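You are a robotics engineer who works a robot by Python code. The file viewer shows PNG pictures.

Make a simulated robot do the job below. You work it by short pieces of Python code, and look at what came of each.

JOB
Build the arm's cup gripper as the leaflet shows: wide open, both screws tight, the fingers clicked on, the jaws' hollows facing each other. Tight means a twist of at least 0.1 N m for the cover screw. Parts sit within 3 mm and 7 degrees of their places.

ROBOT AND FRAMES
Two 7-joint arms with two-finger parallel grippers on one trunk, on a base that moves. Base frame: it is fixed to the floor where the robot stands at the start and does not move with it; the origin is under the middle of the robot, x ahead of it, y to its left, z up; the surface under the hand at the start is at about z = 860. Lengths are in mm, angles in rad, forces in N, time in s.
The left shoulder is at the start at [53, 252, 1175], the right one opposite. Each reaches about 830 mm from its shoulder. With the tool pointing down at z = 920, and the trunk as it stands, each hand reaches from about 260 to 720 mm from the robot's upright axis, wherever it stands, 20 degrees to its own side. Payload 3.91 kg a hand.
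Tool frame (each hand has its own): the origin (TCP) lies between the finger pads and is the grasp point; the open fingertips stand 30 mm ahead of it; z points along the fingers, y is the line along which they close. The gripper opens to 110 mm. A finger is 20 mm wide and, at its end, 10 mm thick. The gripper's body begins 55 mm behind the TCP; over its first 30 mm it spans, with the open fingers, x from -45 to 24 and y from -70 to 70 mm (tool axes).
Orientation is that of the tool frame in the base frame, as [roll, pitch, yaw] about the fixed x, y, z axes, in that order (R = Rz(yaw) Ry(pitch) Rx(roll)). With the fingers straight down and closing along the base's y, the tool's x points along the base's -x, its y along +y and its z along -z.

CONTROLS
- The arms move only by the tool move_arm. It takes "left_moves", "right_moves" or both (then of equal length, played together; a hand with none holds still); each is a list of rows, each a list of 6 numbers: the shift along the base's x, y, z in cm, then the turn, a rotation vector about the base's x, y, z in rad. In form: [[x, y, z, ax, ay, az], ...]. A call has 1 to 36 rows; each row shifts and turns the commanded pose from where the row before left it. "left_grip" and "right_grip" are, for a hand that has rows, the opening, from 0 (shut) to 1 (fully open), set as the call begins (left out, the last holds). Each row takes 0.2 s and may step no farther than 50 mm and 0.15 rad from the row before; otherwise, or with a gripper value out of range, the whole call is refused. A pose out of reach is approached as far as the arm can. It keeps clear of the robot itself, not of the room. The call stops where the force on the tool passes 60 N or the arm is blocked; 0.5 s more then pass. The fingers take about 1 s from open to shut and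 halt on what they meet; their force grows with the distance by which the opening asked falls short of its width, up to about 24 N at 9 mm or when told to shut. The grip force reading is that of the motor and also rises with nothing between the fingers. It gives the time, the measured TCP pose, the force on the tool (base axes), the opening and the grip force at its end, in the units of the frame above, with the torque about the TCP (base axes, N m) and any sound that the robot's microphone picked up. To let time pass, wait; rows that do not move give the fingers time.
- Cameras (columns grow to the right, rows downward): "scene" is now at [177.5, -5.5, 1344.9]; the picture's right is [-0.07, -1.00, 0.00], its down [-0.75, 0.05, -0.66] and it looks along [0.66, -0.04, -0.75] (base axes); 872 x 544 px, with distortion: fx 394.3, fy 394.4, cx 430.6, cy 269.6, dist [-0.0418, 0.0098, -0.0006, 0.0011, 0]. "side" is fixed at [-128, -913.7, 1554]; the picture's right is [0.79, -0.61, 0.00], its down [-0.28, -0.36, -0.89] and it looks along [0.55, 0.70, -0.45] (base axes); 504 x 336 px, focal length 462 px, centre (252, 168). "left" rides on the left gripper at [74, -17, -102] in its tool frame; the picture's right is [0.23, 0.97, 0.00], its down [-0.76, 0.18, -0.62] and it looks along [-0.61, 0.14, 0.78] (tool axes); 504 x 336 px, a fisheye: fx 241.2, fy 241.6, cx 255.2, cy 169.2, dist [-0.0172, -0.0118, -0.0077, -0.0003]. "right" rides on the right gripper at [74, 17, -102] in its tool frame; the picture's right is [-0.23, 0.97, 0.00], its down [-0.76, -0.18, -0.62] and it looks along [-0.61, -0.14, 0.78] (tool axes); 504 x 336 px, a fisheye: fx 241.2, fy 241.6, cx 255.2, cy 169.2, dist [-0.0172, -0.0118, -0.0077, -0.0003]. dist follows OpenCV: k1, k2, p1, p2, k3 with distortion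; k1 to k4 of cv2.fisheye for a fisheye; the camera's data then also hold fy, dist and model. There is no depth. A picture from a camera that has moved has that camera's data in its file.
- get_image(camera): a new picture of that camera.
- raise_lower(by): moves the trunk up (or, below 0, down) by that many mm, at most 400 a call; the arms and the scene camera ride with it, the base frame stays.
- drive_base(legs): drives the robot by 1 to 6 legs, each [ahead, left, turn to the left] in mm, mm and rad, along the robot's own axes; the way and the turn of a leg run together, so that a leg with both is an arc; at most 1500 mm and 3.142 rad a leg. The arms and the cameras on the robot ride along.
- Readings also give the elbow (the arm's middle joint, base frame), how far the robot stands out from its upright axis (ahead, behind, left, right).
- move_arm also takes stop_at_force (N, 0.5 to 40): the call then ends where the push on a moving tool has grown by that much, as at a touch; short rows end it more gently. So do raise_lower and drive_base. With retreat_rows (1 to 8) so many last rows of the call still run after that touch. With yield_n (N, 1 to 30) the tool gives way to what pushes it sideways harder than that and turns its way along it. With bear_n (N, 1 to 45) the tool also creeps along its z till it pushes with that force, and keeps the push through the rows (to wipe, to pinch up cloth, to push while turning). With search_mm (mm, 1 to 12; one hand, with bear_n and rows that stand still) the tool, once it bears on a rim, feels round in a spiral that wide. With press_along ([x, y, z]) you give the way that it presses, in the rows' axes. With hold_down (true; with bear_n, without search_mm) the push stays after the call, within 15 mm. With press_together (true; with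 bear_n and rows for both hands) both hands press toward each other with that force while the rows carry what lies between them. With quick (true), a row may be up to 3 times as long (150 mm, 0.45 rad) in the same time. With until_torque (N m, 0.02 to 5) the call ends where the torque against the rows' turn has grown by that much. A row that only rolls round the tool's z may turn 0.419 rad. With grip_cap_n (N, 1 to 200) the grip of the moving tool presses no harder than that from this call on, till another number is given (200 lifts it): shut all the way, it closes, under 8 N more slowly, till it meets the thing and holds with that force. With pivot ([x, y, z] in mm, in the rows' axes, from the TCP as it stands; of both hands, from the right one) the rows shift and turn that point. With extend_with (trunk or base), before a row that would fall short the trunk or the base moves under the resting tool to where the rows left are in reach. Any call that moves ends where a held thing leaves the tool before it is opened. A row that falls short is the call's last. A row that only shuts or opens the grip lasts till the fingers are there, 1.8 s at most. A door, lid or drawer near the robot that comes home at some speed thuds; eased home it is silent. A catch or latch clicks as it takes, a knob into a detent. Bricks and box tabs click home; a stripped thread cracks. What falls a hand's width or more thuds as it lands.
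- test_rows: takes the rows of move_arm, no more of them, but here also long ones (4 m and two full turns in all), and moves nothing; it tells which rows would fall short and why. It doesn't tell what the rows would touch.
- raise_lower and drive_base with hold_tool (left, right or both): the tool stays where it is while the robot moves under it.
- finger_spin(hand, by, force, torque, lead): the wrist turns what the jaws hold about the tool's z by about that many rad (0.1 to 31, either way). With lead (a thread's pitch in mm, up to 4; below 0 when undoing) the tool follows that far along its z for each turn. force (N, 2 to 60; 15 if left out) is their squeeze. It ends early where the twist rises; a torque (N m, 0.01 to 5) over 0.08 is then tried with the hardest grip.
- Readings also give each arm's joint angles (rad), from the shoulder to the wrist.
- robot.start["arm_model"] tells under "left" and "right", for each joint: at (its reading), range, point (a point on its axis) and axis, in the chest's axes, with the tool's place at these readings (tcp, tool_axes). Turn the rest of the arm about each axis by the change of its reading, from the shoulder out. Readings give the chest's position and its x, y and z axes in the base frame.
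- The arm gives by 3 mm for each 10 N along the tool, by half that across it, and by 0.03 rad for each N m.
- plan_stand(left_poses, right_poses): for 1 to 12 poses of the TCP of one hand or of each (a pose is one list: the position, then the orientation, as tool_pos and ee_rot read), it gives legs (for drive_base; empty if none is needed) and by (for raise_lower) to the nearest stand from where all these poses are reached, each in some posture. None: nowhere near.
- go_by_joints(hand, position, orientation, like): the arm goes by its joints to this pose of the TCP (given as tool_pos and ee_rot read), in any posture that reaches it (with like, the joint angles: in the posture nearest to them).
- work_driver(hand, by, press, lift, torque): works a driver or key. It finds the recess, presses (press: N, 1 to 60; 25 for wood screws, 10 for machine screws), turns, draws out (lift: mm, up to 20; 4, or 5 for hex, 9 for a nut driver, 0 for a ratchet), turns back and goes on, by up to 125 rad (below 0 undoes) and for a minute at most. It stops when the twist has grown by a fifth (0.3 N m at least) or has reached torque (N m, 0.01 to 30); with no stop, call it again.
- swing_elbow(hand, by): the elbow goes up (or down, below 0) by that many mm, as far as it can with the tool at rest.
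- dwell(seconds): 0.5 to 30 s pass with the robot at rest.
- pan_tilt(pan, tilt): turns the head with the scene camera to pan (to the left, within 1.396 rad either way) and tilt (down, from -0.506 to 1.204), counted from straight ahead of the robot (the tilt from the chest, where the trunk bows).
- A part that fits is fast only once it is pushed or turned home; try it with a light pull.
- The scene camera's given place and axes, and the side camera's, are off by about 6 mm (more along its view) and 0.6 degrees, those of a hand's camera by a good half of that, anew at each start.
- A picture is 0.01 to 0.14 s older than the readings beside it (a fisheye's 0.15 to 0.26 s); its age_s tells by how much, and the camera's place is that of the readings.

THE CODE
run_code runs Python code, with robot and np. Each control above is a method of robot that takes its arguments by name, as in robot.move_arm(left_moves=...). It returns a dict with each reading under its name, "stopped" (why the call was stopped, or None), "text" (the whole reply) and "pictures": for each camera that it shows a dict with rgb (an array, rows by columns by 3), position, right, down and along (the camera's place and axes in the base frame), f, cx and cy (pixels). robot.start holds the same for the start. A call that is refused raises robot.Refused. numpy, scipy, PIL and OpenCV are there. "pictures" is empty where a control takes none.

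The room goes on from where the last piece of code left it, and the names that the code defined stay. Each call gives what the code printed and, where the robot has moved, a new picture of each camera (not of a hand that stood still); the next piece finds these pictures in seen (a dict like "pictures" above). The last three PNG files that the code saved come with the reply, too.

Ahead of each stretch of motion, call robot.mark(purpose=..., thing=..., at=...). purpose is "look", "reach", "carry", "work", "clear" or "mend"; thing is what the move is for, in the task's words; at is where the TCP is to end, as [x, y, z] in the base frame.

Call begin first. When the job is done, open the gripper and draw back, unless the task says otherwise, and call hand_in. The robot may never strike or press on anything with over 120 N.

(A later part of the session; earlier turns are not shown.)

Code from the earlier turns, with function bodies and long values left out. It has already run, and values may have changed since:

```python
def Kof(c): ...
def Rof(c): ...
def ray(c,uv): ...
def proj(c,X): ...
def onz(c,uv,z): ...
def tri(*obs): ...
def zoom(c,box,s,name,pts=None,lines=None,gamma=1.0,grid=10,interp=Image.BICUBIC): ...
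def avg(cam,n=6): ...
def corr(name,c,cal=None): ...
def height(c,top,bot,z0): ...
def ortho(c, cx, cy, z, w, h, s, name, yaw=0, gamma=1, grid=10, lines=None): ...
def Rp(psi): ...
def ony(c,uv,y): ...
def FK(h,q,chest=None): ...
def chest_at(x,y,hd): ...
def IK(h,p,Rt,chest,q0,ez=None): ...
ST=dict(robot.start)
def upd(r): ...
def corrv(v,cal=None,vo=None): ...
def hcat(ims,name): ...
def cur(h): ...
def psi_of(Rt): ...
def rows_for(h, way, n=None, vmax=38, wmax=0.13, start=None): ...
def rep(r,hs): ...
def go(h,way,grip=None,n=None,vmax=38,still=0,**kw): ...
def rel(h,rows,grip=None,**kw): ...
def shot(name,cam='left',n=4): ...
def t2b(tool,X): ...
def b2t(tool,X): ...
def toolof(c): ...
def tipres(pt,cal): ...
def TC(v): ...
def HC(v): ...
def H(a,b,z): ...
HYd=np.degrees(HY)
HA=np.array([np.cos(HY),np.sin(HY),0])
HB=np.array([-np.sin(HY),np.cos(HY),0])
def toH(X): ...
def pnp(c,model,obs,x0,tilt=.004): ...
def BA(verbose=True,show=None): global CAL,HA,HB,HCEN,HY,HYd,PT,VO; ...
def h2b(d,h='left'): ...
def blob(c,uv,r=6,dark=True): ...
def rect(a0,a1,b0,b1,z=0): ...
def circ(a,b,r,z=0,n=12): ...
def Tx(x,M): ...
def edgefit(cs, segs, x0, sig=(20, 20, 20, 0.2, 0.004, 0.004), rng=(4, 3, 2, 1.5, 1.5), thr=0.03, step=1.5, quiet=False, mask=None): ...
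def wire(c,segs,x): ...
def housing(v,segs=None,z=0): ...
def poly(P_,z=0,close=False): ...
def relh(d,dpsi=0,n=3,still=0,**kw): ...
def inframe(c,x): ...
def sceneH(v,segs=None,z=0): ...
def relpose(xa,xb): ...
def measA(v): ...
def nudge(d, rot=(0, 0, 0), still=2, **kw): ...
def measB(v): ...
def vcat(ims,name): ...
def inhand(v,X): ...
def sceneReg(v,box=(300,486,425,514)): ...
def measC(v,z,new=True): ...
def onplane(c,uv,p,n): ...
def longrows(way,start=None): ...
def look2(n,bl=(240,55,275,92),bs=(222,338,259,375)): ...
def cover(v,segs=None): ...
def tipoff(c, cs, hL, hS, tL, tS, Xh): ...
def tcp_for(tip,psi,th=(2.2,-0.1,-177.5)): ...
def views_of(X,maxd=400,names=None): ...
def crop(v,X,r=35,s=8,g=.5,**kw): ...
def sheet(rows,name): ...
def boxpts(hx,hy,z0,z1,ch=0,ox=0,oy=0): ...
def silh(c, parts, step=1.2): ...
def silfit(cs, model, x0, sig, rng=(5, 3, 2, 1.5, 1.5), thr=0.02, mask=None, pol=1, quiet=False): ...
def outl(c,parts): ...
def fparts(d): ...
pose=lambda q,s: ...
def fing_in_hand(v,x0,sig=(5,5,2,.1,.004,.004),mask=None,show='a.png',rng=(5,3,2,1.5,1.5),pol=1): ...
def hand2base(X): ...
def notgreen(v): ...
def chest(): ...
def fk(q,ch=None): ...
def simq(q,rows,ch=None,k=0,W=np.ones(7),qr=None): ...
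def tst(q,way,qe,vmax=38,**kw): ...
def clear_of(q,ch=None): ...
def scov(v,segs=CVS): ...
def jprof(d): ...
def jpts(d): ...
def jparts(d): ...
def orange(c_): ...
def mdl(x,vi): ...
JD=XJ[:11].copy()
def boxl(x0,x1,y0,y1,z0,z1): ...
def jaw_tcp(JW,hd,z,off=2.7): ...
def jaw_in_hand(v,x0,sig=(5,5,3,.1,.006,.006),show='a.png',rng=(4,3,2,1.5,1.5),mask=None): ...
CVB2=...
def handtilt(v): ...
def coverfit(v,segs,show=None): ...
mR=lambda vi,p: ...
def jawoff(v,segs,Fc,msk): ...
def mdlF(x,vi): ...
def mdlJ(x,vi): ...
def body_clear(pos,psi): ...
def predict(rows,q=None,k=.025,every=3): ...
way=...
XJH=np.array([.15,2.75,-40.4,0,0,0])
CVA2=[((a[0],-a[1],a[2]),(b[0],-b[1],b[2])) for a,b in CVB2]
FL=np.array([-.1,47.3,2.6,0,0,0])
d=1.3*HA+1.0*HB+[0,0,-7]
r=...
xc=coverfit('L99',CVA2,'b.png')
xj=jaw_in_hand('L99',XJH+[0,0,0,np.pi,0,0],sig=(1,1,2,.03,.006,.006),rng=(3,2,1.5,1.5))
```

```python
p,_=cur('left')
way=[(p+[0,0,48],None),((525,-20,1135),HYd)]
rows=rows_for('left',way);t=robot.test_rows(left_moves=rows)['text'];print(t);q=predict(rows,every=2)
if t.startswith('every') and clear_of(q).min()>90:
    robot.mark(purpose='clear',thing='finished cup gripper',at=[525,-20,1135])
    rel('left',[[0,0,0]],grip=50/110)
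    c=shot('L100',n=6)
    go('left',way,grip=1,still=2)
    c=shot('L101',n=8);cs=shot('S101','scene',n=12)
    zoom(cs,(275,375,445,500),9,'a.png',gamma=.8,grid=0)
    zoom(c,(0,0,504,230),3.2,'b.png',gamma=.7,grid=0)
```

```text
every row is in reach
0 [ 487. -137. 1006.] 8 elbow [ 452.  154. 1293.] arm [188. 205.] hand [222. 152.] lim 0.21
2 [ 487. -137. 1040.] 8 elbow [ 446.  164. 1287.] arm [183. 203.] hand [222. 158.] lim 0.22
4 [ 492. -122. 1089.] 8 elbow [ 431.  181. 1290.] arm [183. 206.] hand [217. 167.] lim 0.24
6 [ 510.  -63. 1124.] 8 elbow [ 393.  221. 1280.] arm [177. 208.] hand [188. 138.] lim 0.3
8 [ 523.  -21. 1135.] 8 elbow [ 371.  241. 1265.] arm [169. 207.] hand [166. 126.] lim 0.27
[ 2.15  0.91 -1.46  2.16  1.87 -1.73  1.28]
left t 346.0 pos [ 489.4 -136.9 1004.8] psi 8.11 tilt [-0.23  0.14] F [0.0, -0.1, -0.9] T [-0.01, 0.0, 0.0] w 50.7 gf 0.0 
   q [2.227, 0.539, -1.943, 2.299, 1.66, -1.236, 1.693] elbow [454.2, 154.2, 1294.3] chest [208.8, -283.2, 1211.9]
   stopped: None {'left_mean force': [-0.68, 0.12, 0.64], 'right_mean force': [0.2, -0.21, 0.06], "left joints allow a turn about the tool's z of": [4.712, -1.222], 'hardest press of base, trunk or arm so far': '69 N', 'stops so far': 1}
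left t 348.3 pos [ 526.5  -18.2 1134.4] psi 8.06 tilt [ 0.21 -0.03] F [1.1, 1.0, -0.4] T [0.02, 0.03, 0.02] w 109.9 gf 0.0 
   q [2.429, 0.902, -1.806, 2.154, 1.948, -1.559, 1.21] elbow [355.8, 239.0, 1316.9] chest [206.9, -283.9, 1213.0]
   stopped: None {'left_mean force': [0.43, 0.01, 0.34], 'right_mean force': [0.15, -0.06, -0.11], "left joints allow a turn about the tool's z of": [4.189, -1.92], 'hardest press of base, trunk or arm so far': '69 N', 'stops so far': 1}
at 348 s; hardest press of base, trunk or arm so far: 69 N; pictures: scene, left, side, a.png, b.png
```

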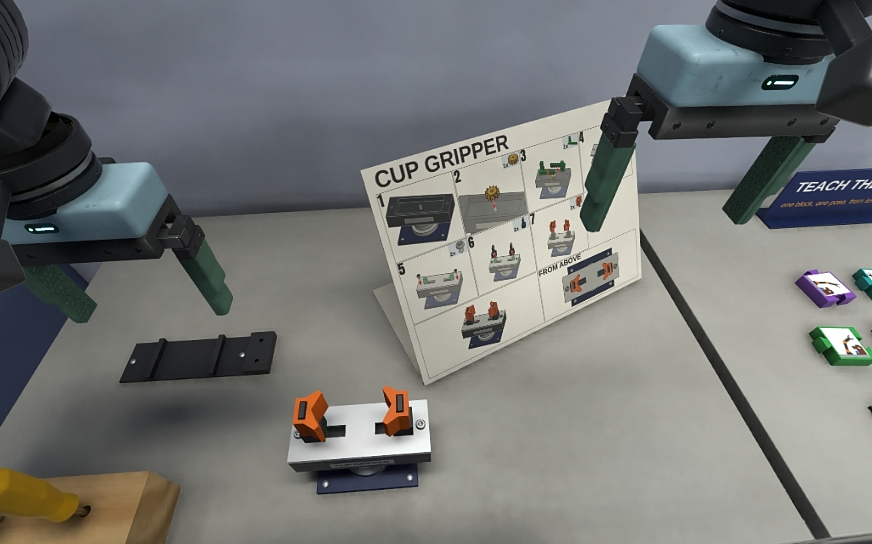

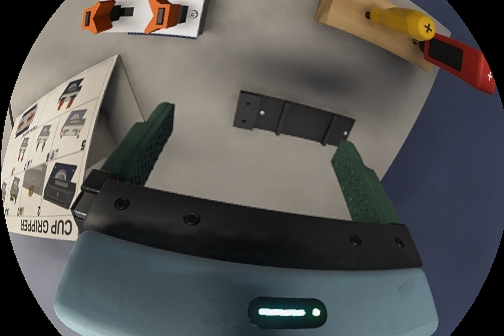

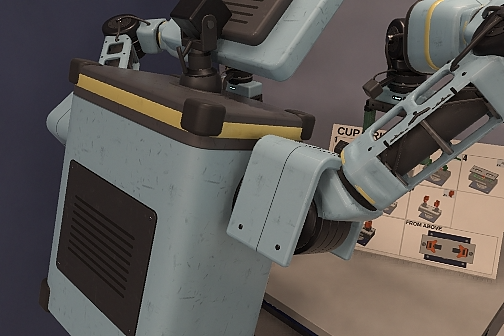

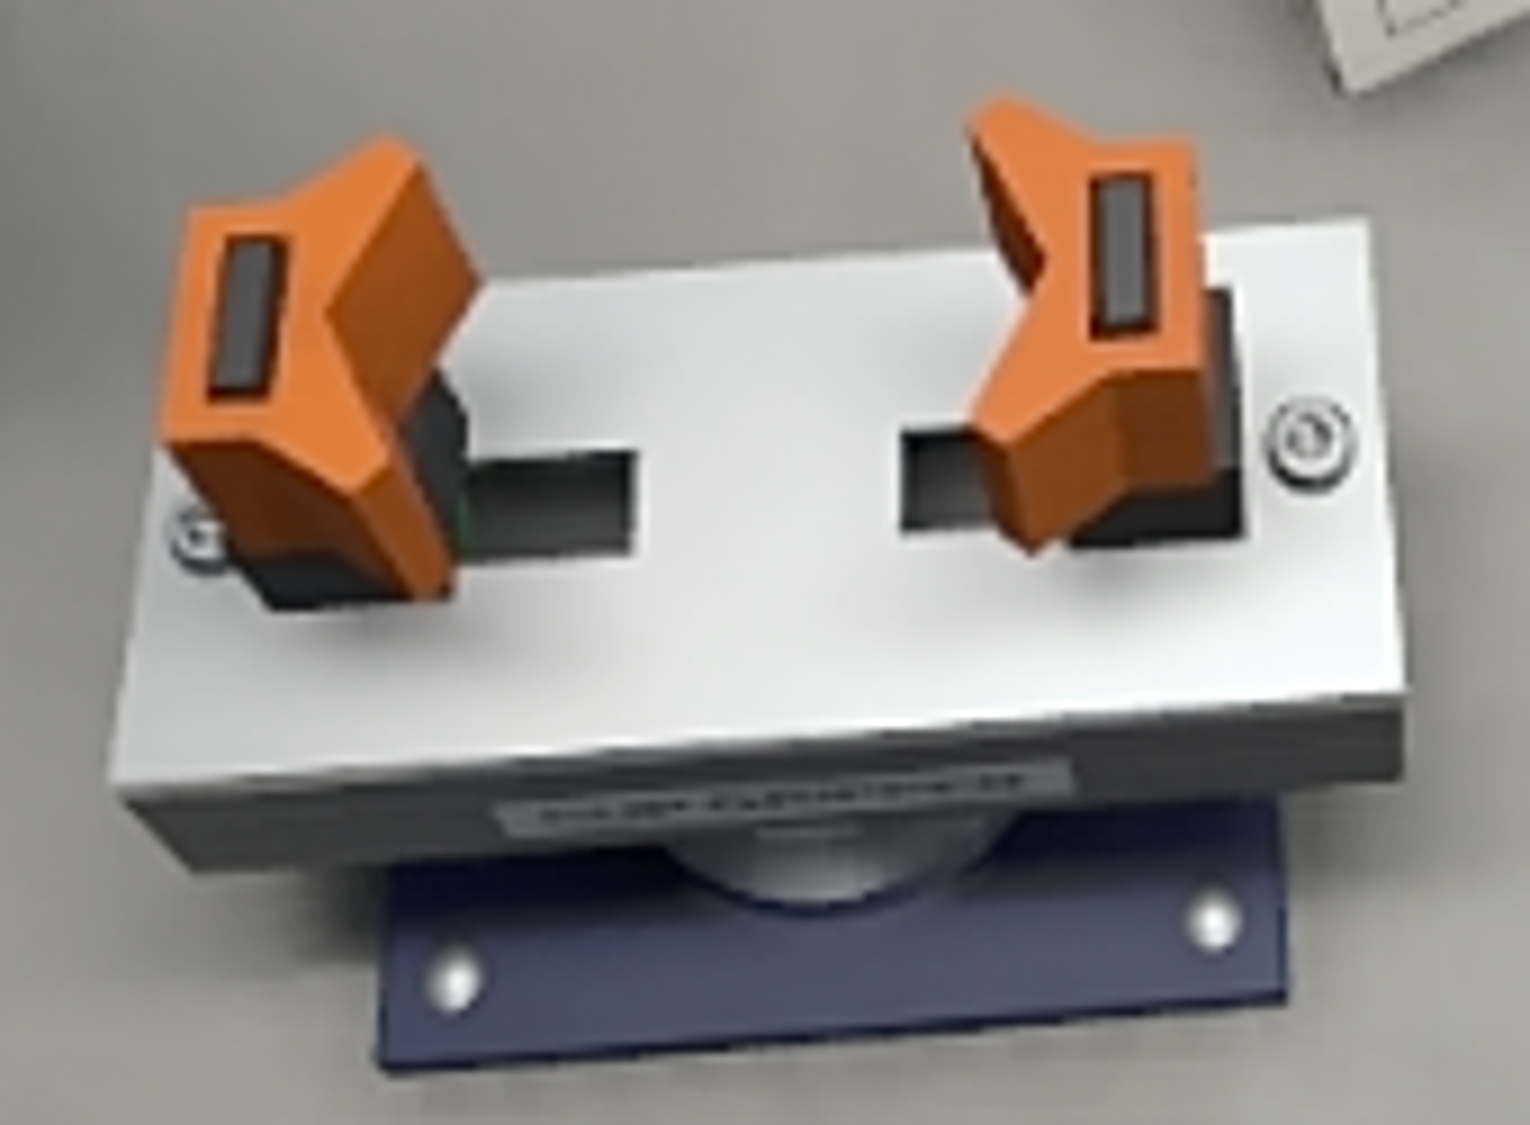

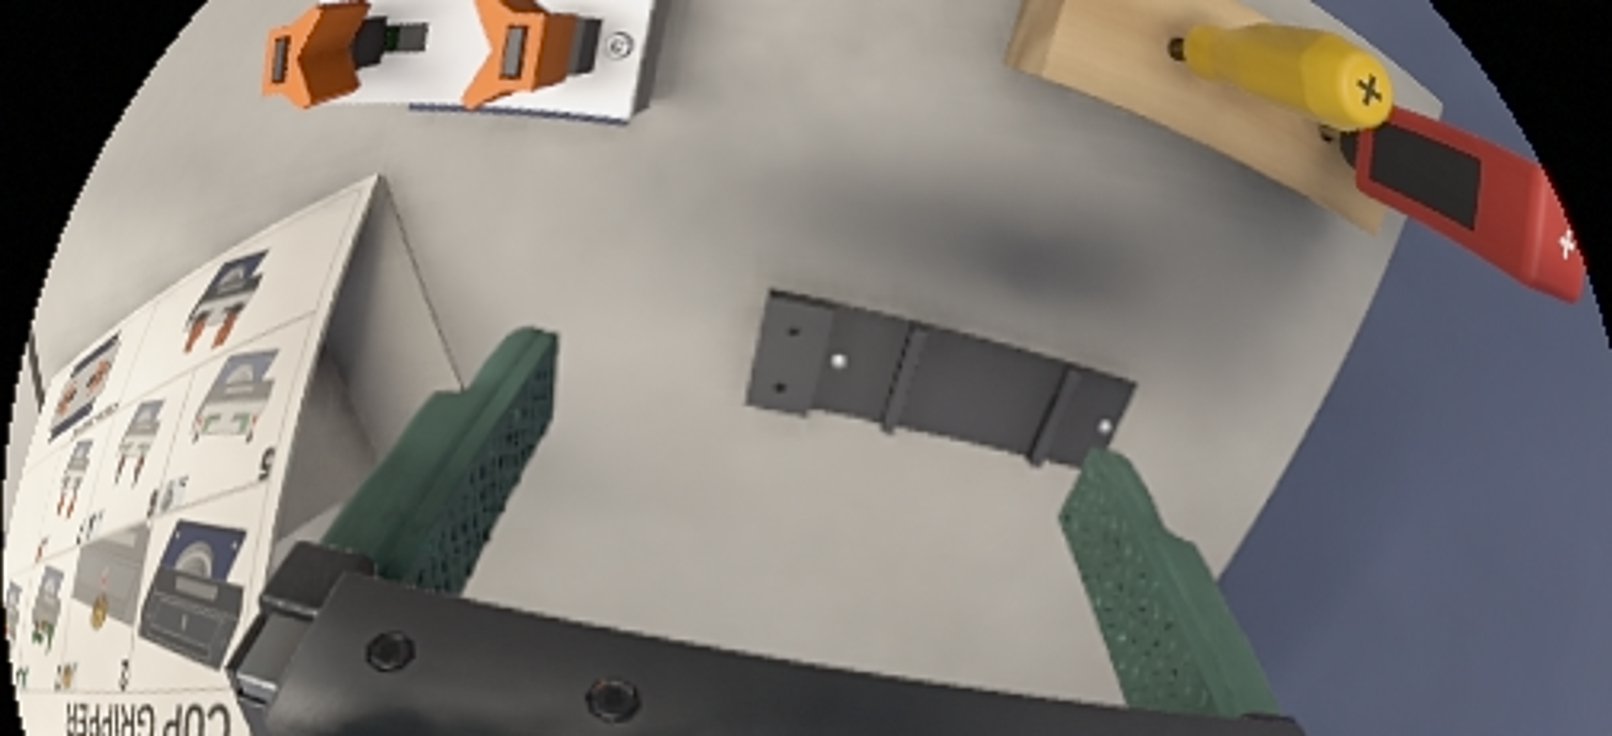

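```python
seg=poly([(28.9,30),(28.9,-25)])+poly([(28.9,-62),(28.9,-75.9),(-28.9,-75.9),(-28.9,75.9),(8,75.9)])+poly([(6.5,30),(6.5,16.3),(-6.5,16.3),(-6.5,30)])+poly([(6.5,-23),(6.5,-16.3),(-6.5,-16.3),(-6.5,-23)])
sc=scov('S101',seg);xc=coverfit('L100',CVA2);hc=inframe(HC('L100'),xc);ng=notgreen('L100')
for sgn in (1,-1):
    x=silfit([sc,hc],lambda x,vi:[Tx(x,P_) for P_ in jparts(JD)],[0,47.3*sgn,28,np.pi*(sgn>0),0,0],[3,3,3,.1,.05,.05],rng=(2,1.5,1.2),pol=0,mask=lambda vi,p:ng(vi,p) if vi else np.ones(len(p),bool))
    print('jaw',x[:3],np.degrees(x[3:]))
c=corrv('L101');print('red top',onz(c,(489.8,75.8),1083),proj(c,[382,170,1083]))
zoom(c,(400,10,504,110),9,'a.png',gamma=.7,grid=0,lines=wire(c,boxl(-21,21,-21,21,965,1083),[382,170,0,np.radians(8.5),0,0]))
```

```text
fit [ 495.15 -182.03  937.72] [ 8.19 -0.01 -0.4 ] n 250 / 250 med 0.18
fit [ -0.38 -44.53 -68.01] [ 0.08  0.21 -0.29] n 219 / 246 med 0.20
n [89, 164] med 0.29
jaw [ 0.01 47.51 26.65] [180.16  -0.57   1.57]
n [86, 161] med 0.18
jaw [  0.37 -47.03  26.41] [-0.63  0.88  1.26]
red top [ 378.39  167.13 1083.  ] [489.66  79.91]
at 348 s; hardest press of base, trunk or arm so far: 69 N; pictures: a.png
```

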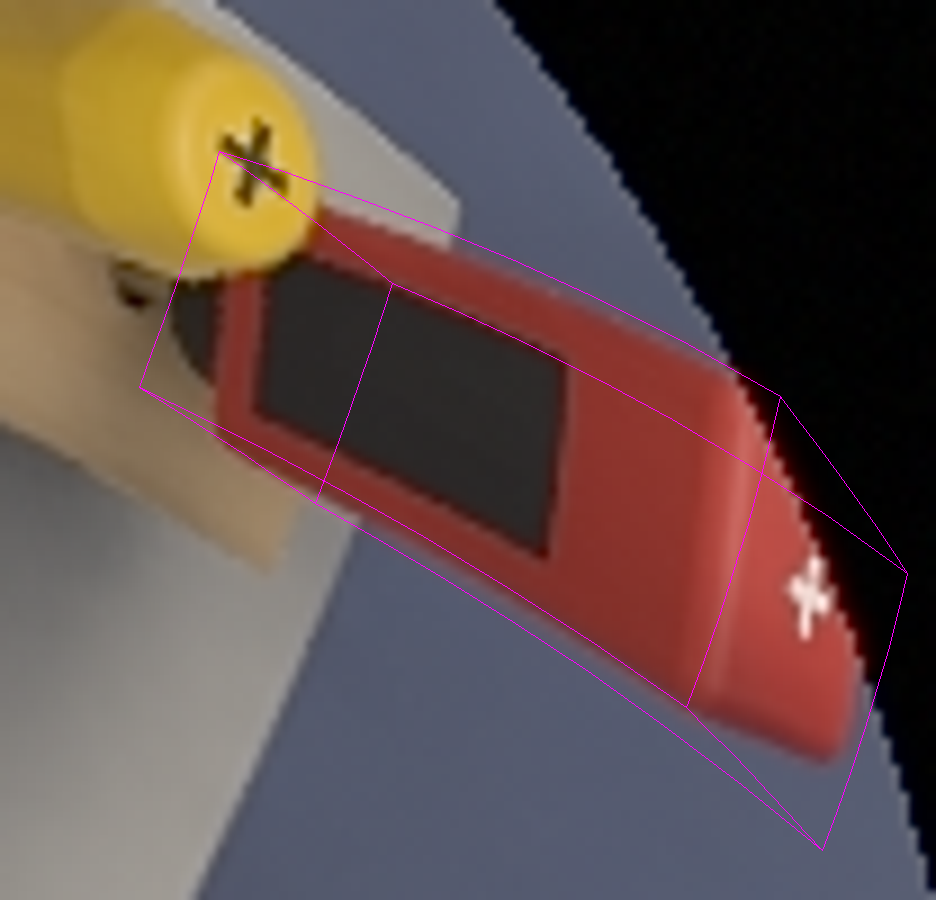

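```python
f=lambda a,b:(400+a/9-.5,10+b/9-.5)
for (A,B,z) in ((f(568,358),f(548,558),1050),(f(264,275),f(252,410),990),(f(727,400),f(692,690),1081)):
    d=onz(c,B,z)-onz(c,A,z);print(round(np.degrees(np.arctan2(d[1],d[0])),1),round(np.linalg.norm(d),1),onz(c,A,z))
c0=corrv('L0');print(proj(c0,[381.4,168.6,1083]))
c32=corrv('L32');d=onz(c32,(228.3,134),1080)-onz(c32,(235.3,93),1080);d2=onz(c32,(277,150.3),1081)-onz(c32,(234,142),1081);print('at the start',np.degrees(np.arctan2(d[1],d[0])),np.degrees(np.arctan2(d2[1],d2[0]))-90)
```

```text
27.4 25.7 [ 375.56  144.06 1050.  ]
26.2 20.0 [383.12 143.92 990.  ]
26.6 34.5 [ 372.16  138.95 1081.  ]
[324.27  59.01]
at the start 10.111289946437418 8.423754447476739
at 348 s; hardest press of base, trunk or arm so far: 69 N; pictures: none, as the robot has not moved
```

Request:
hand_in()

```text
Handed in.
```

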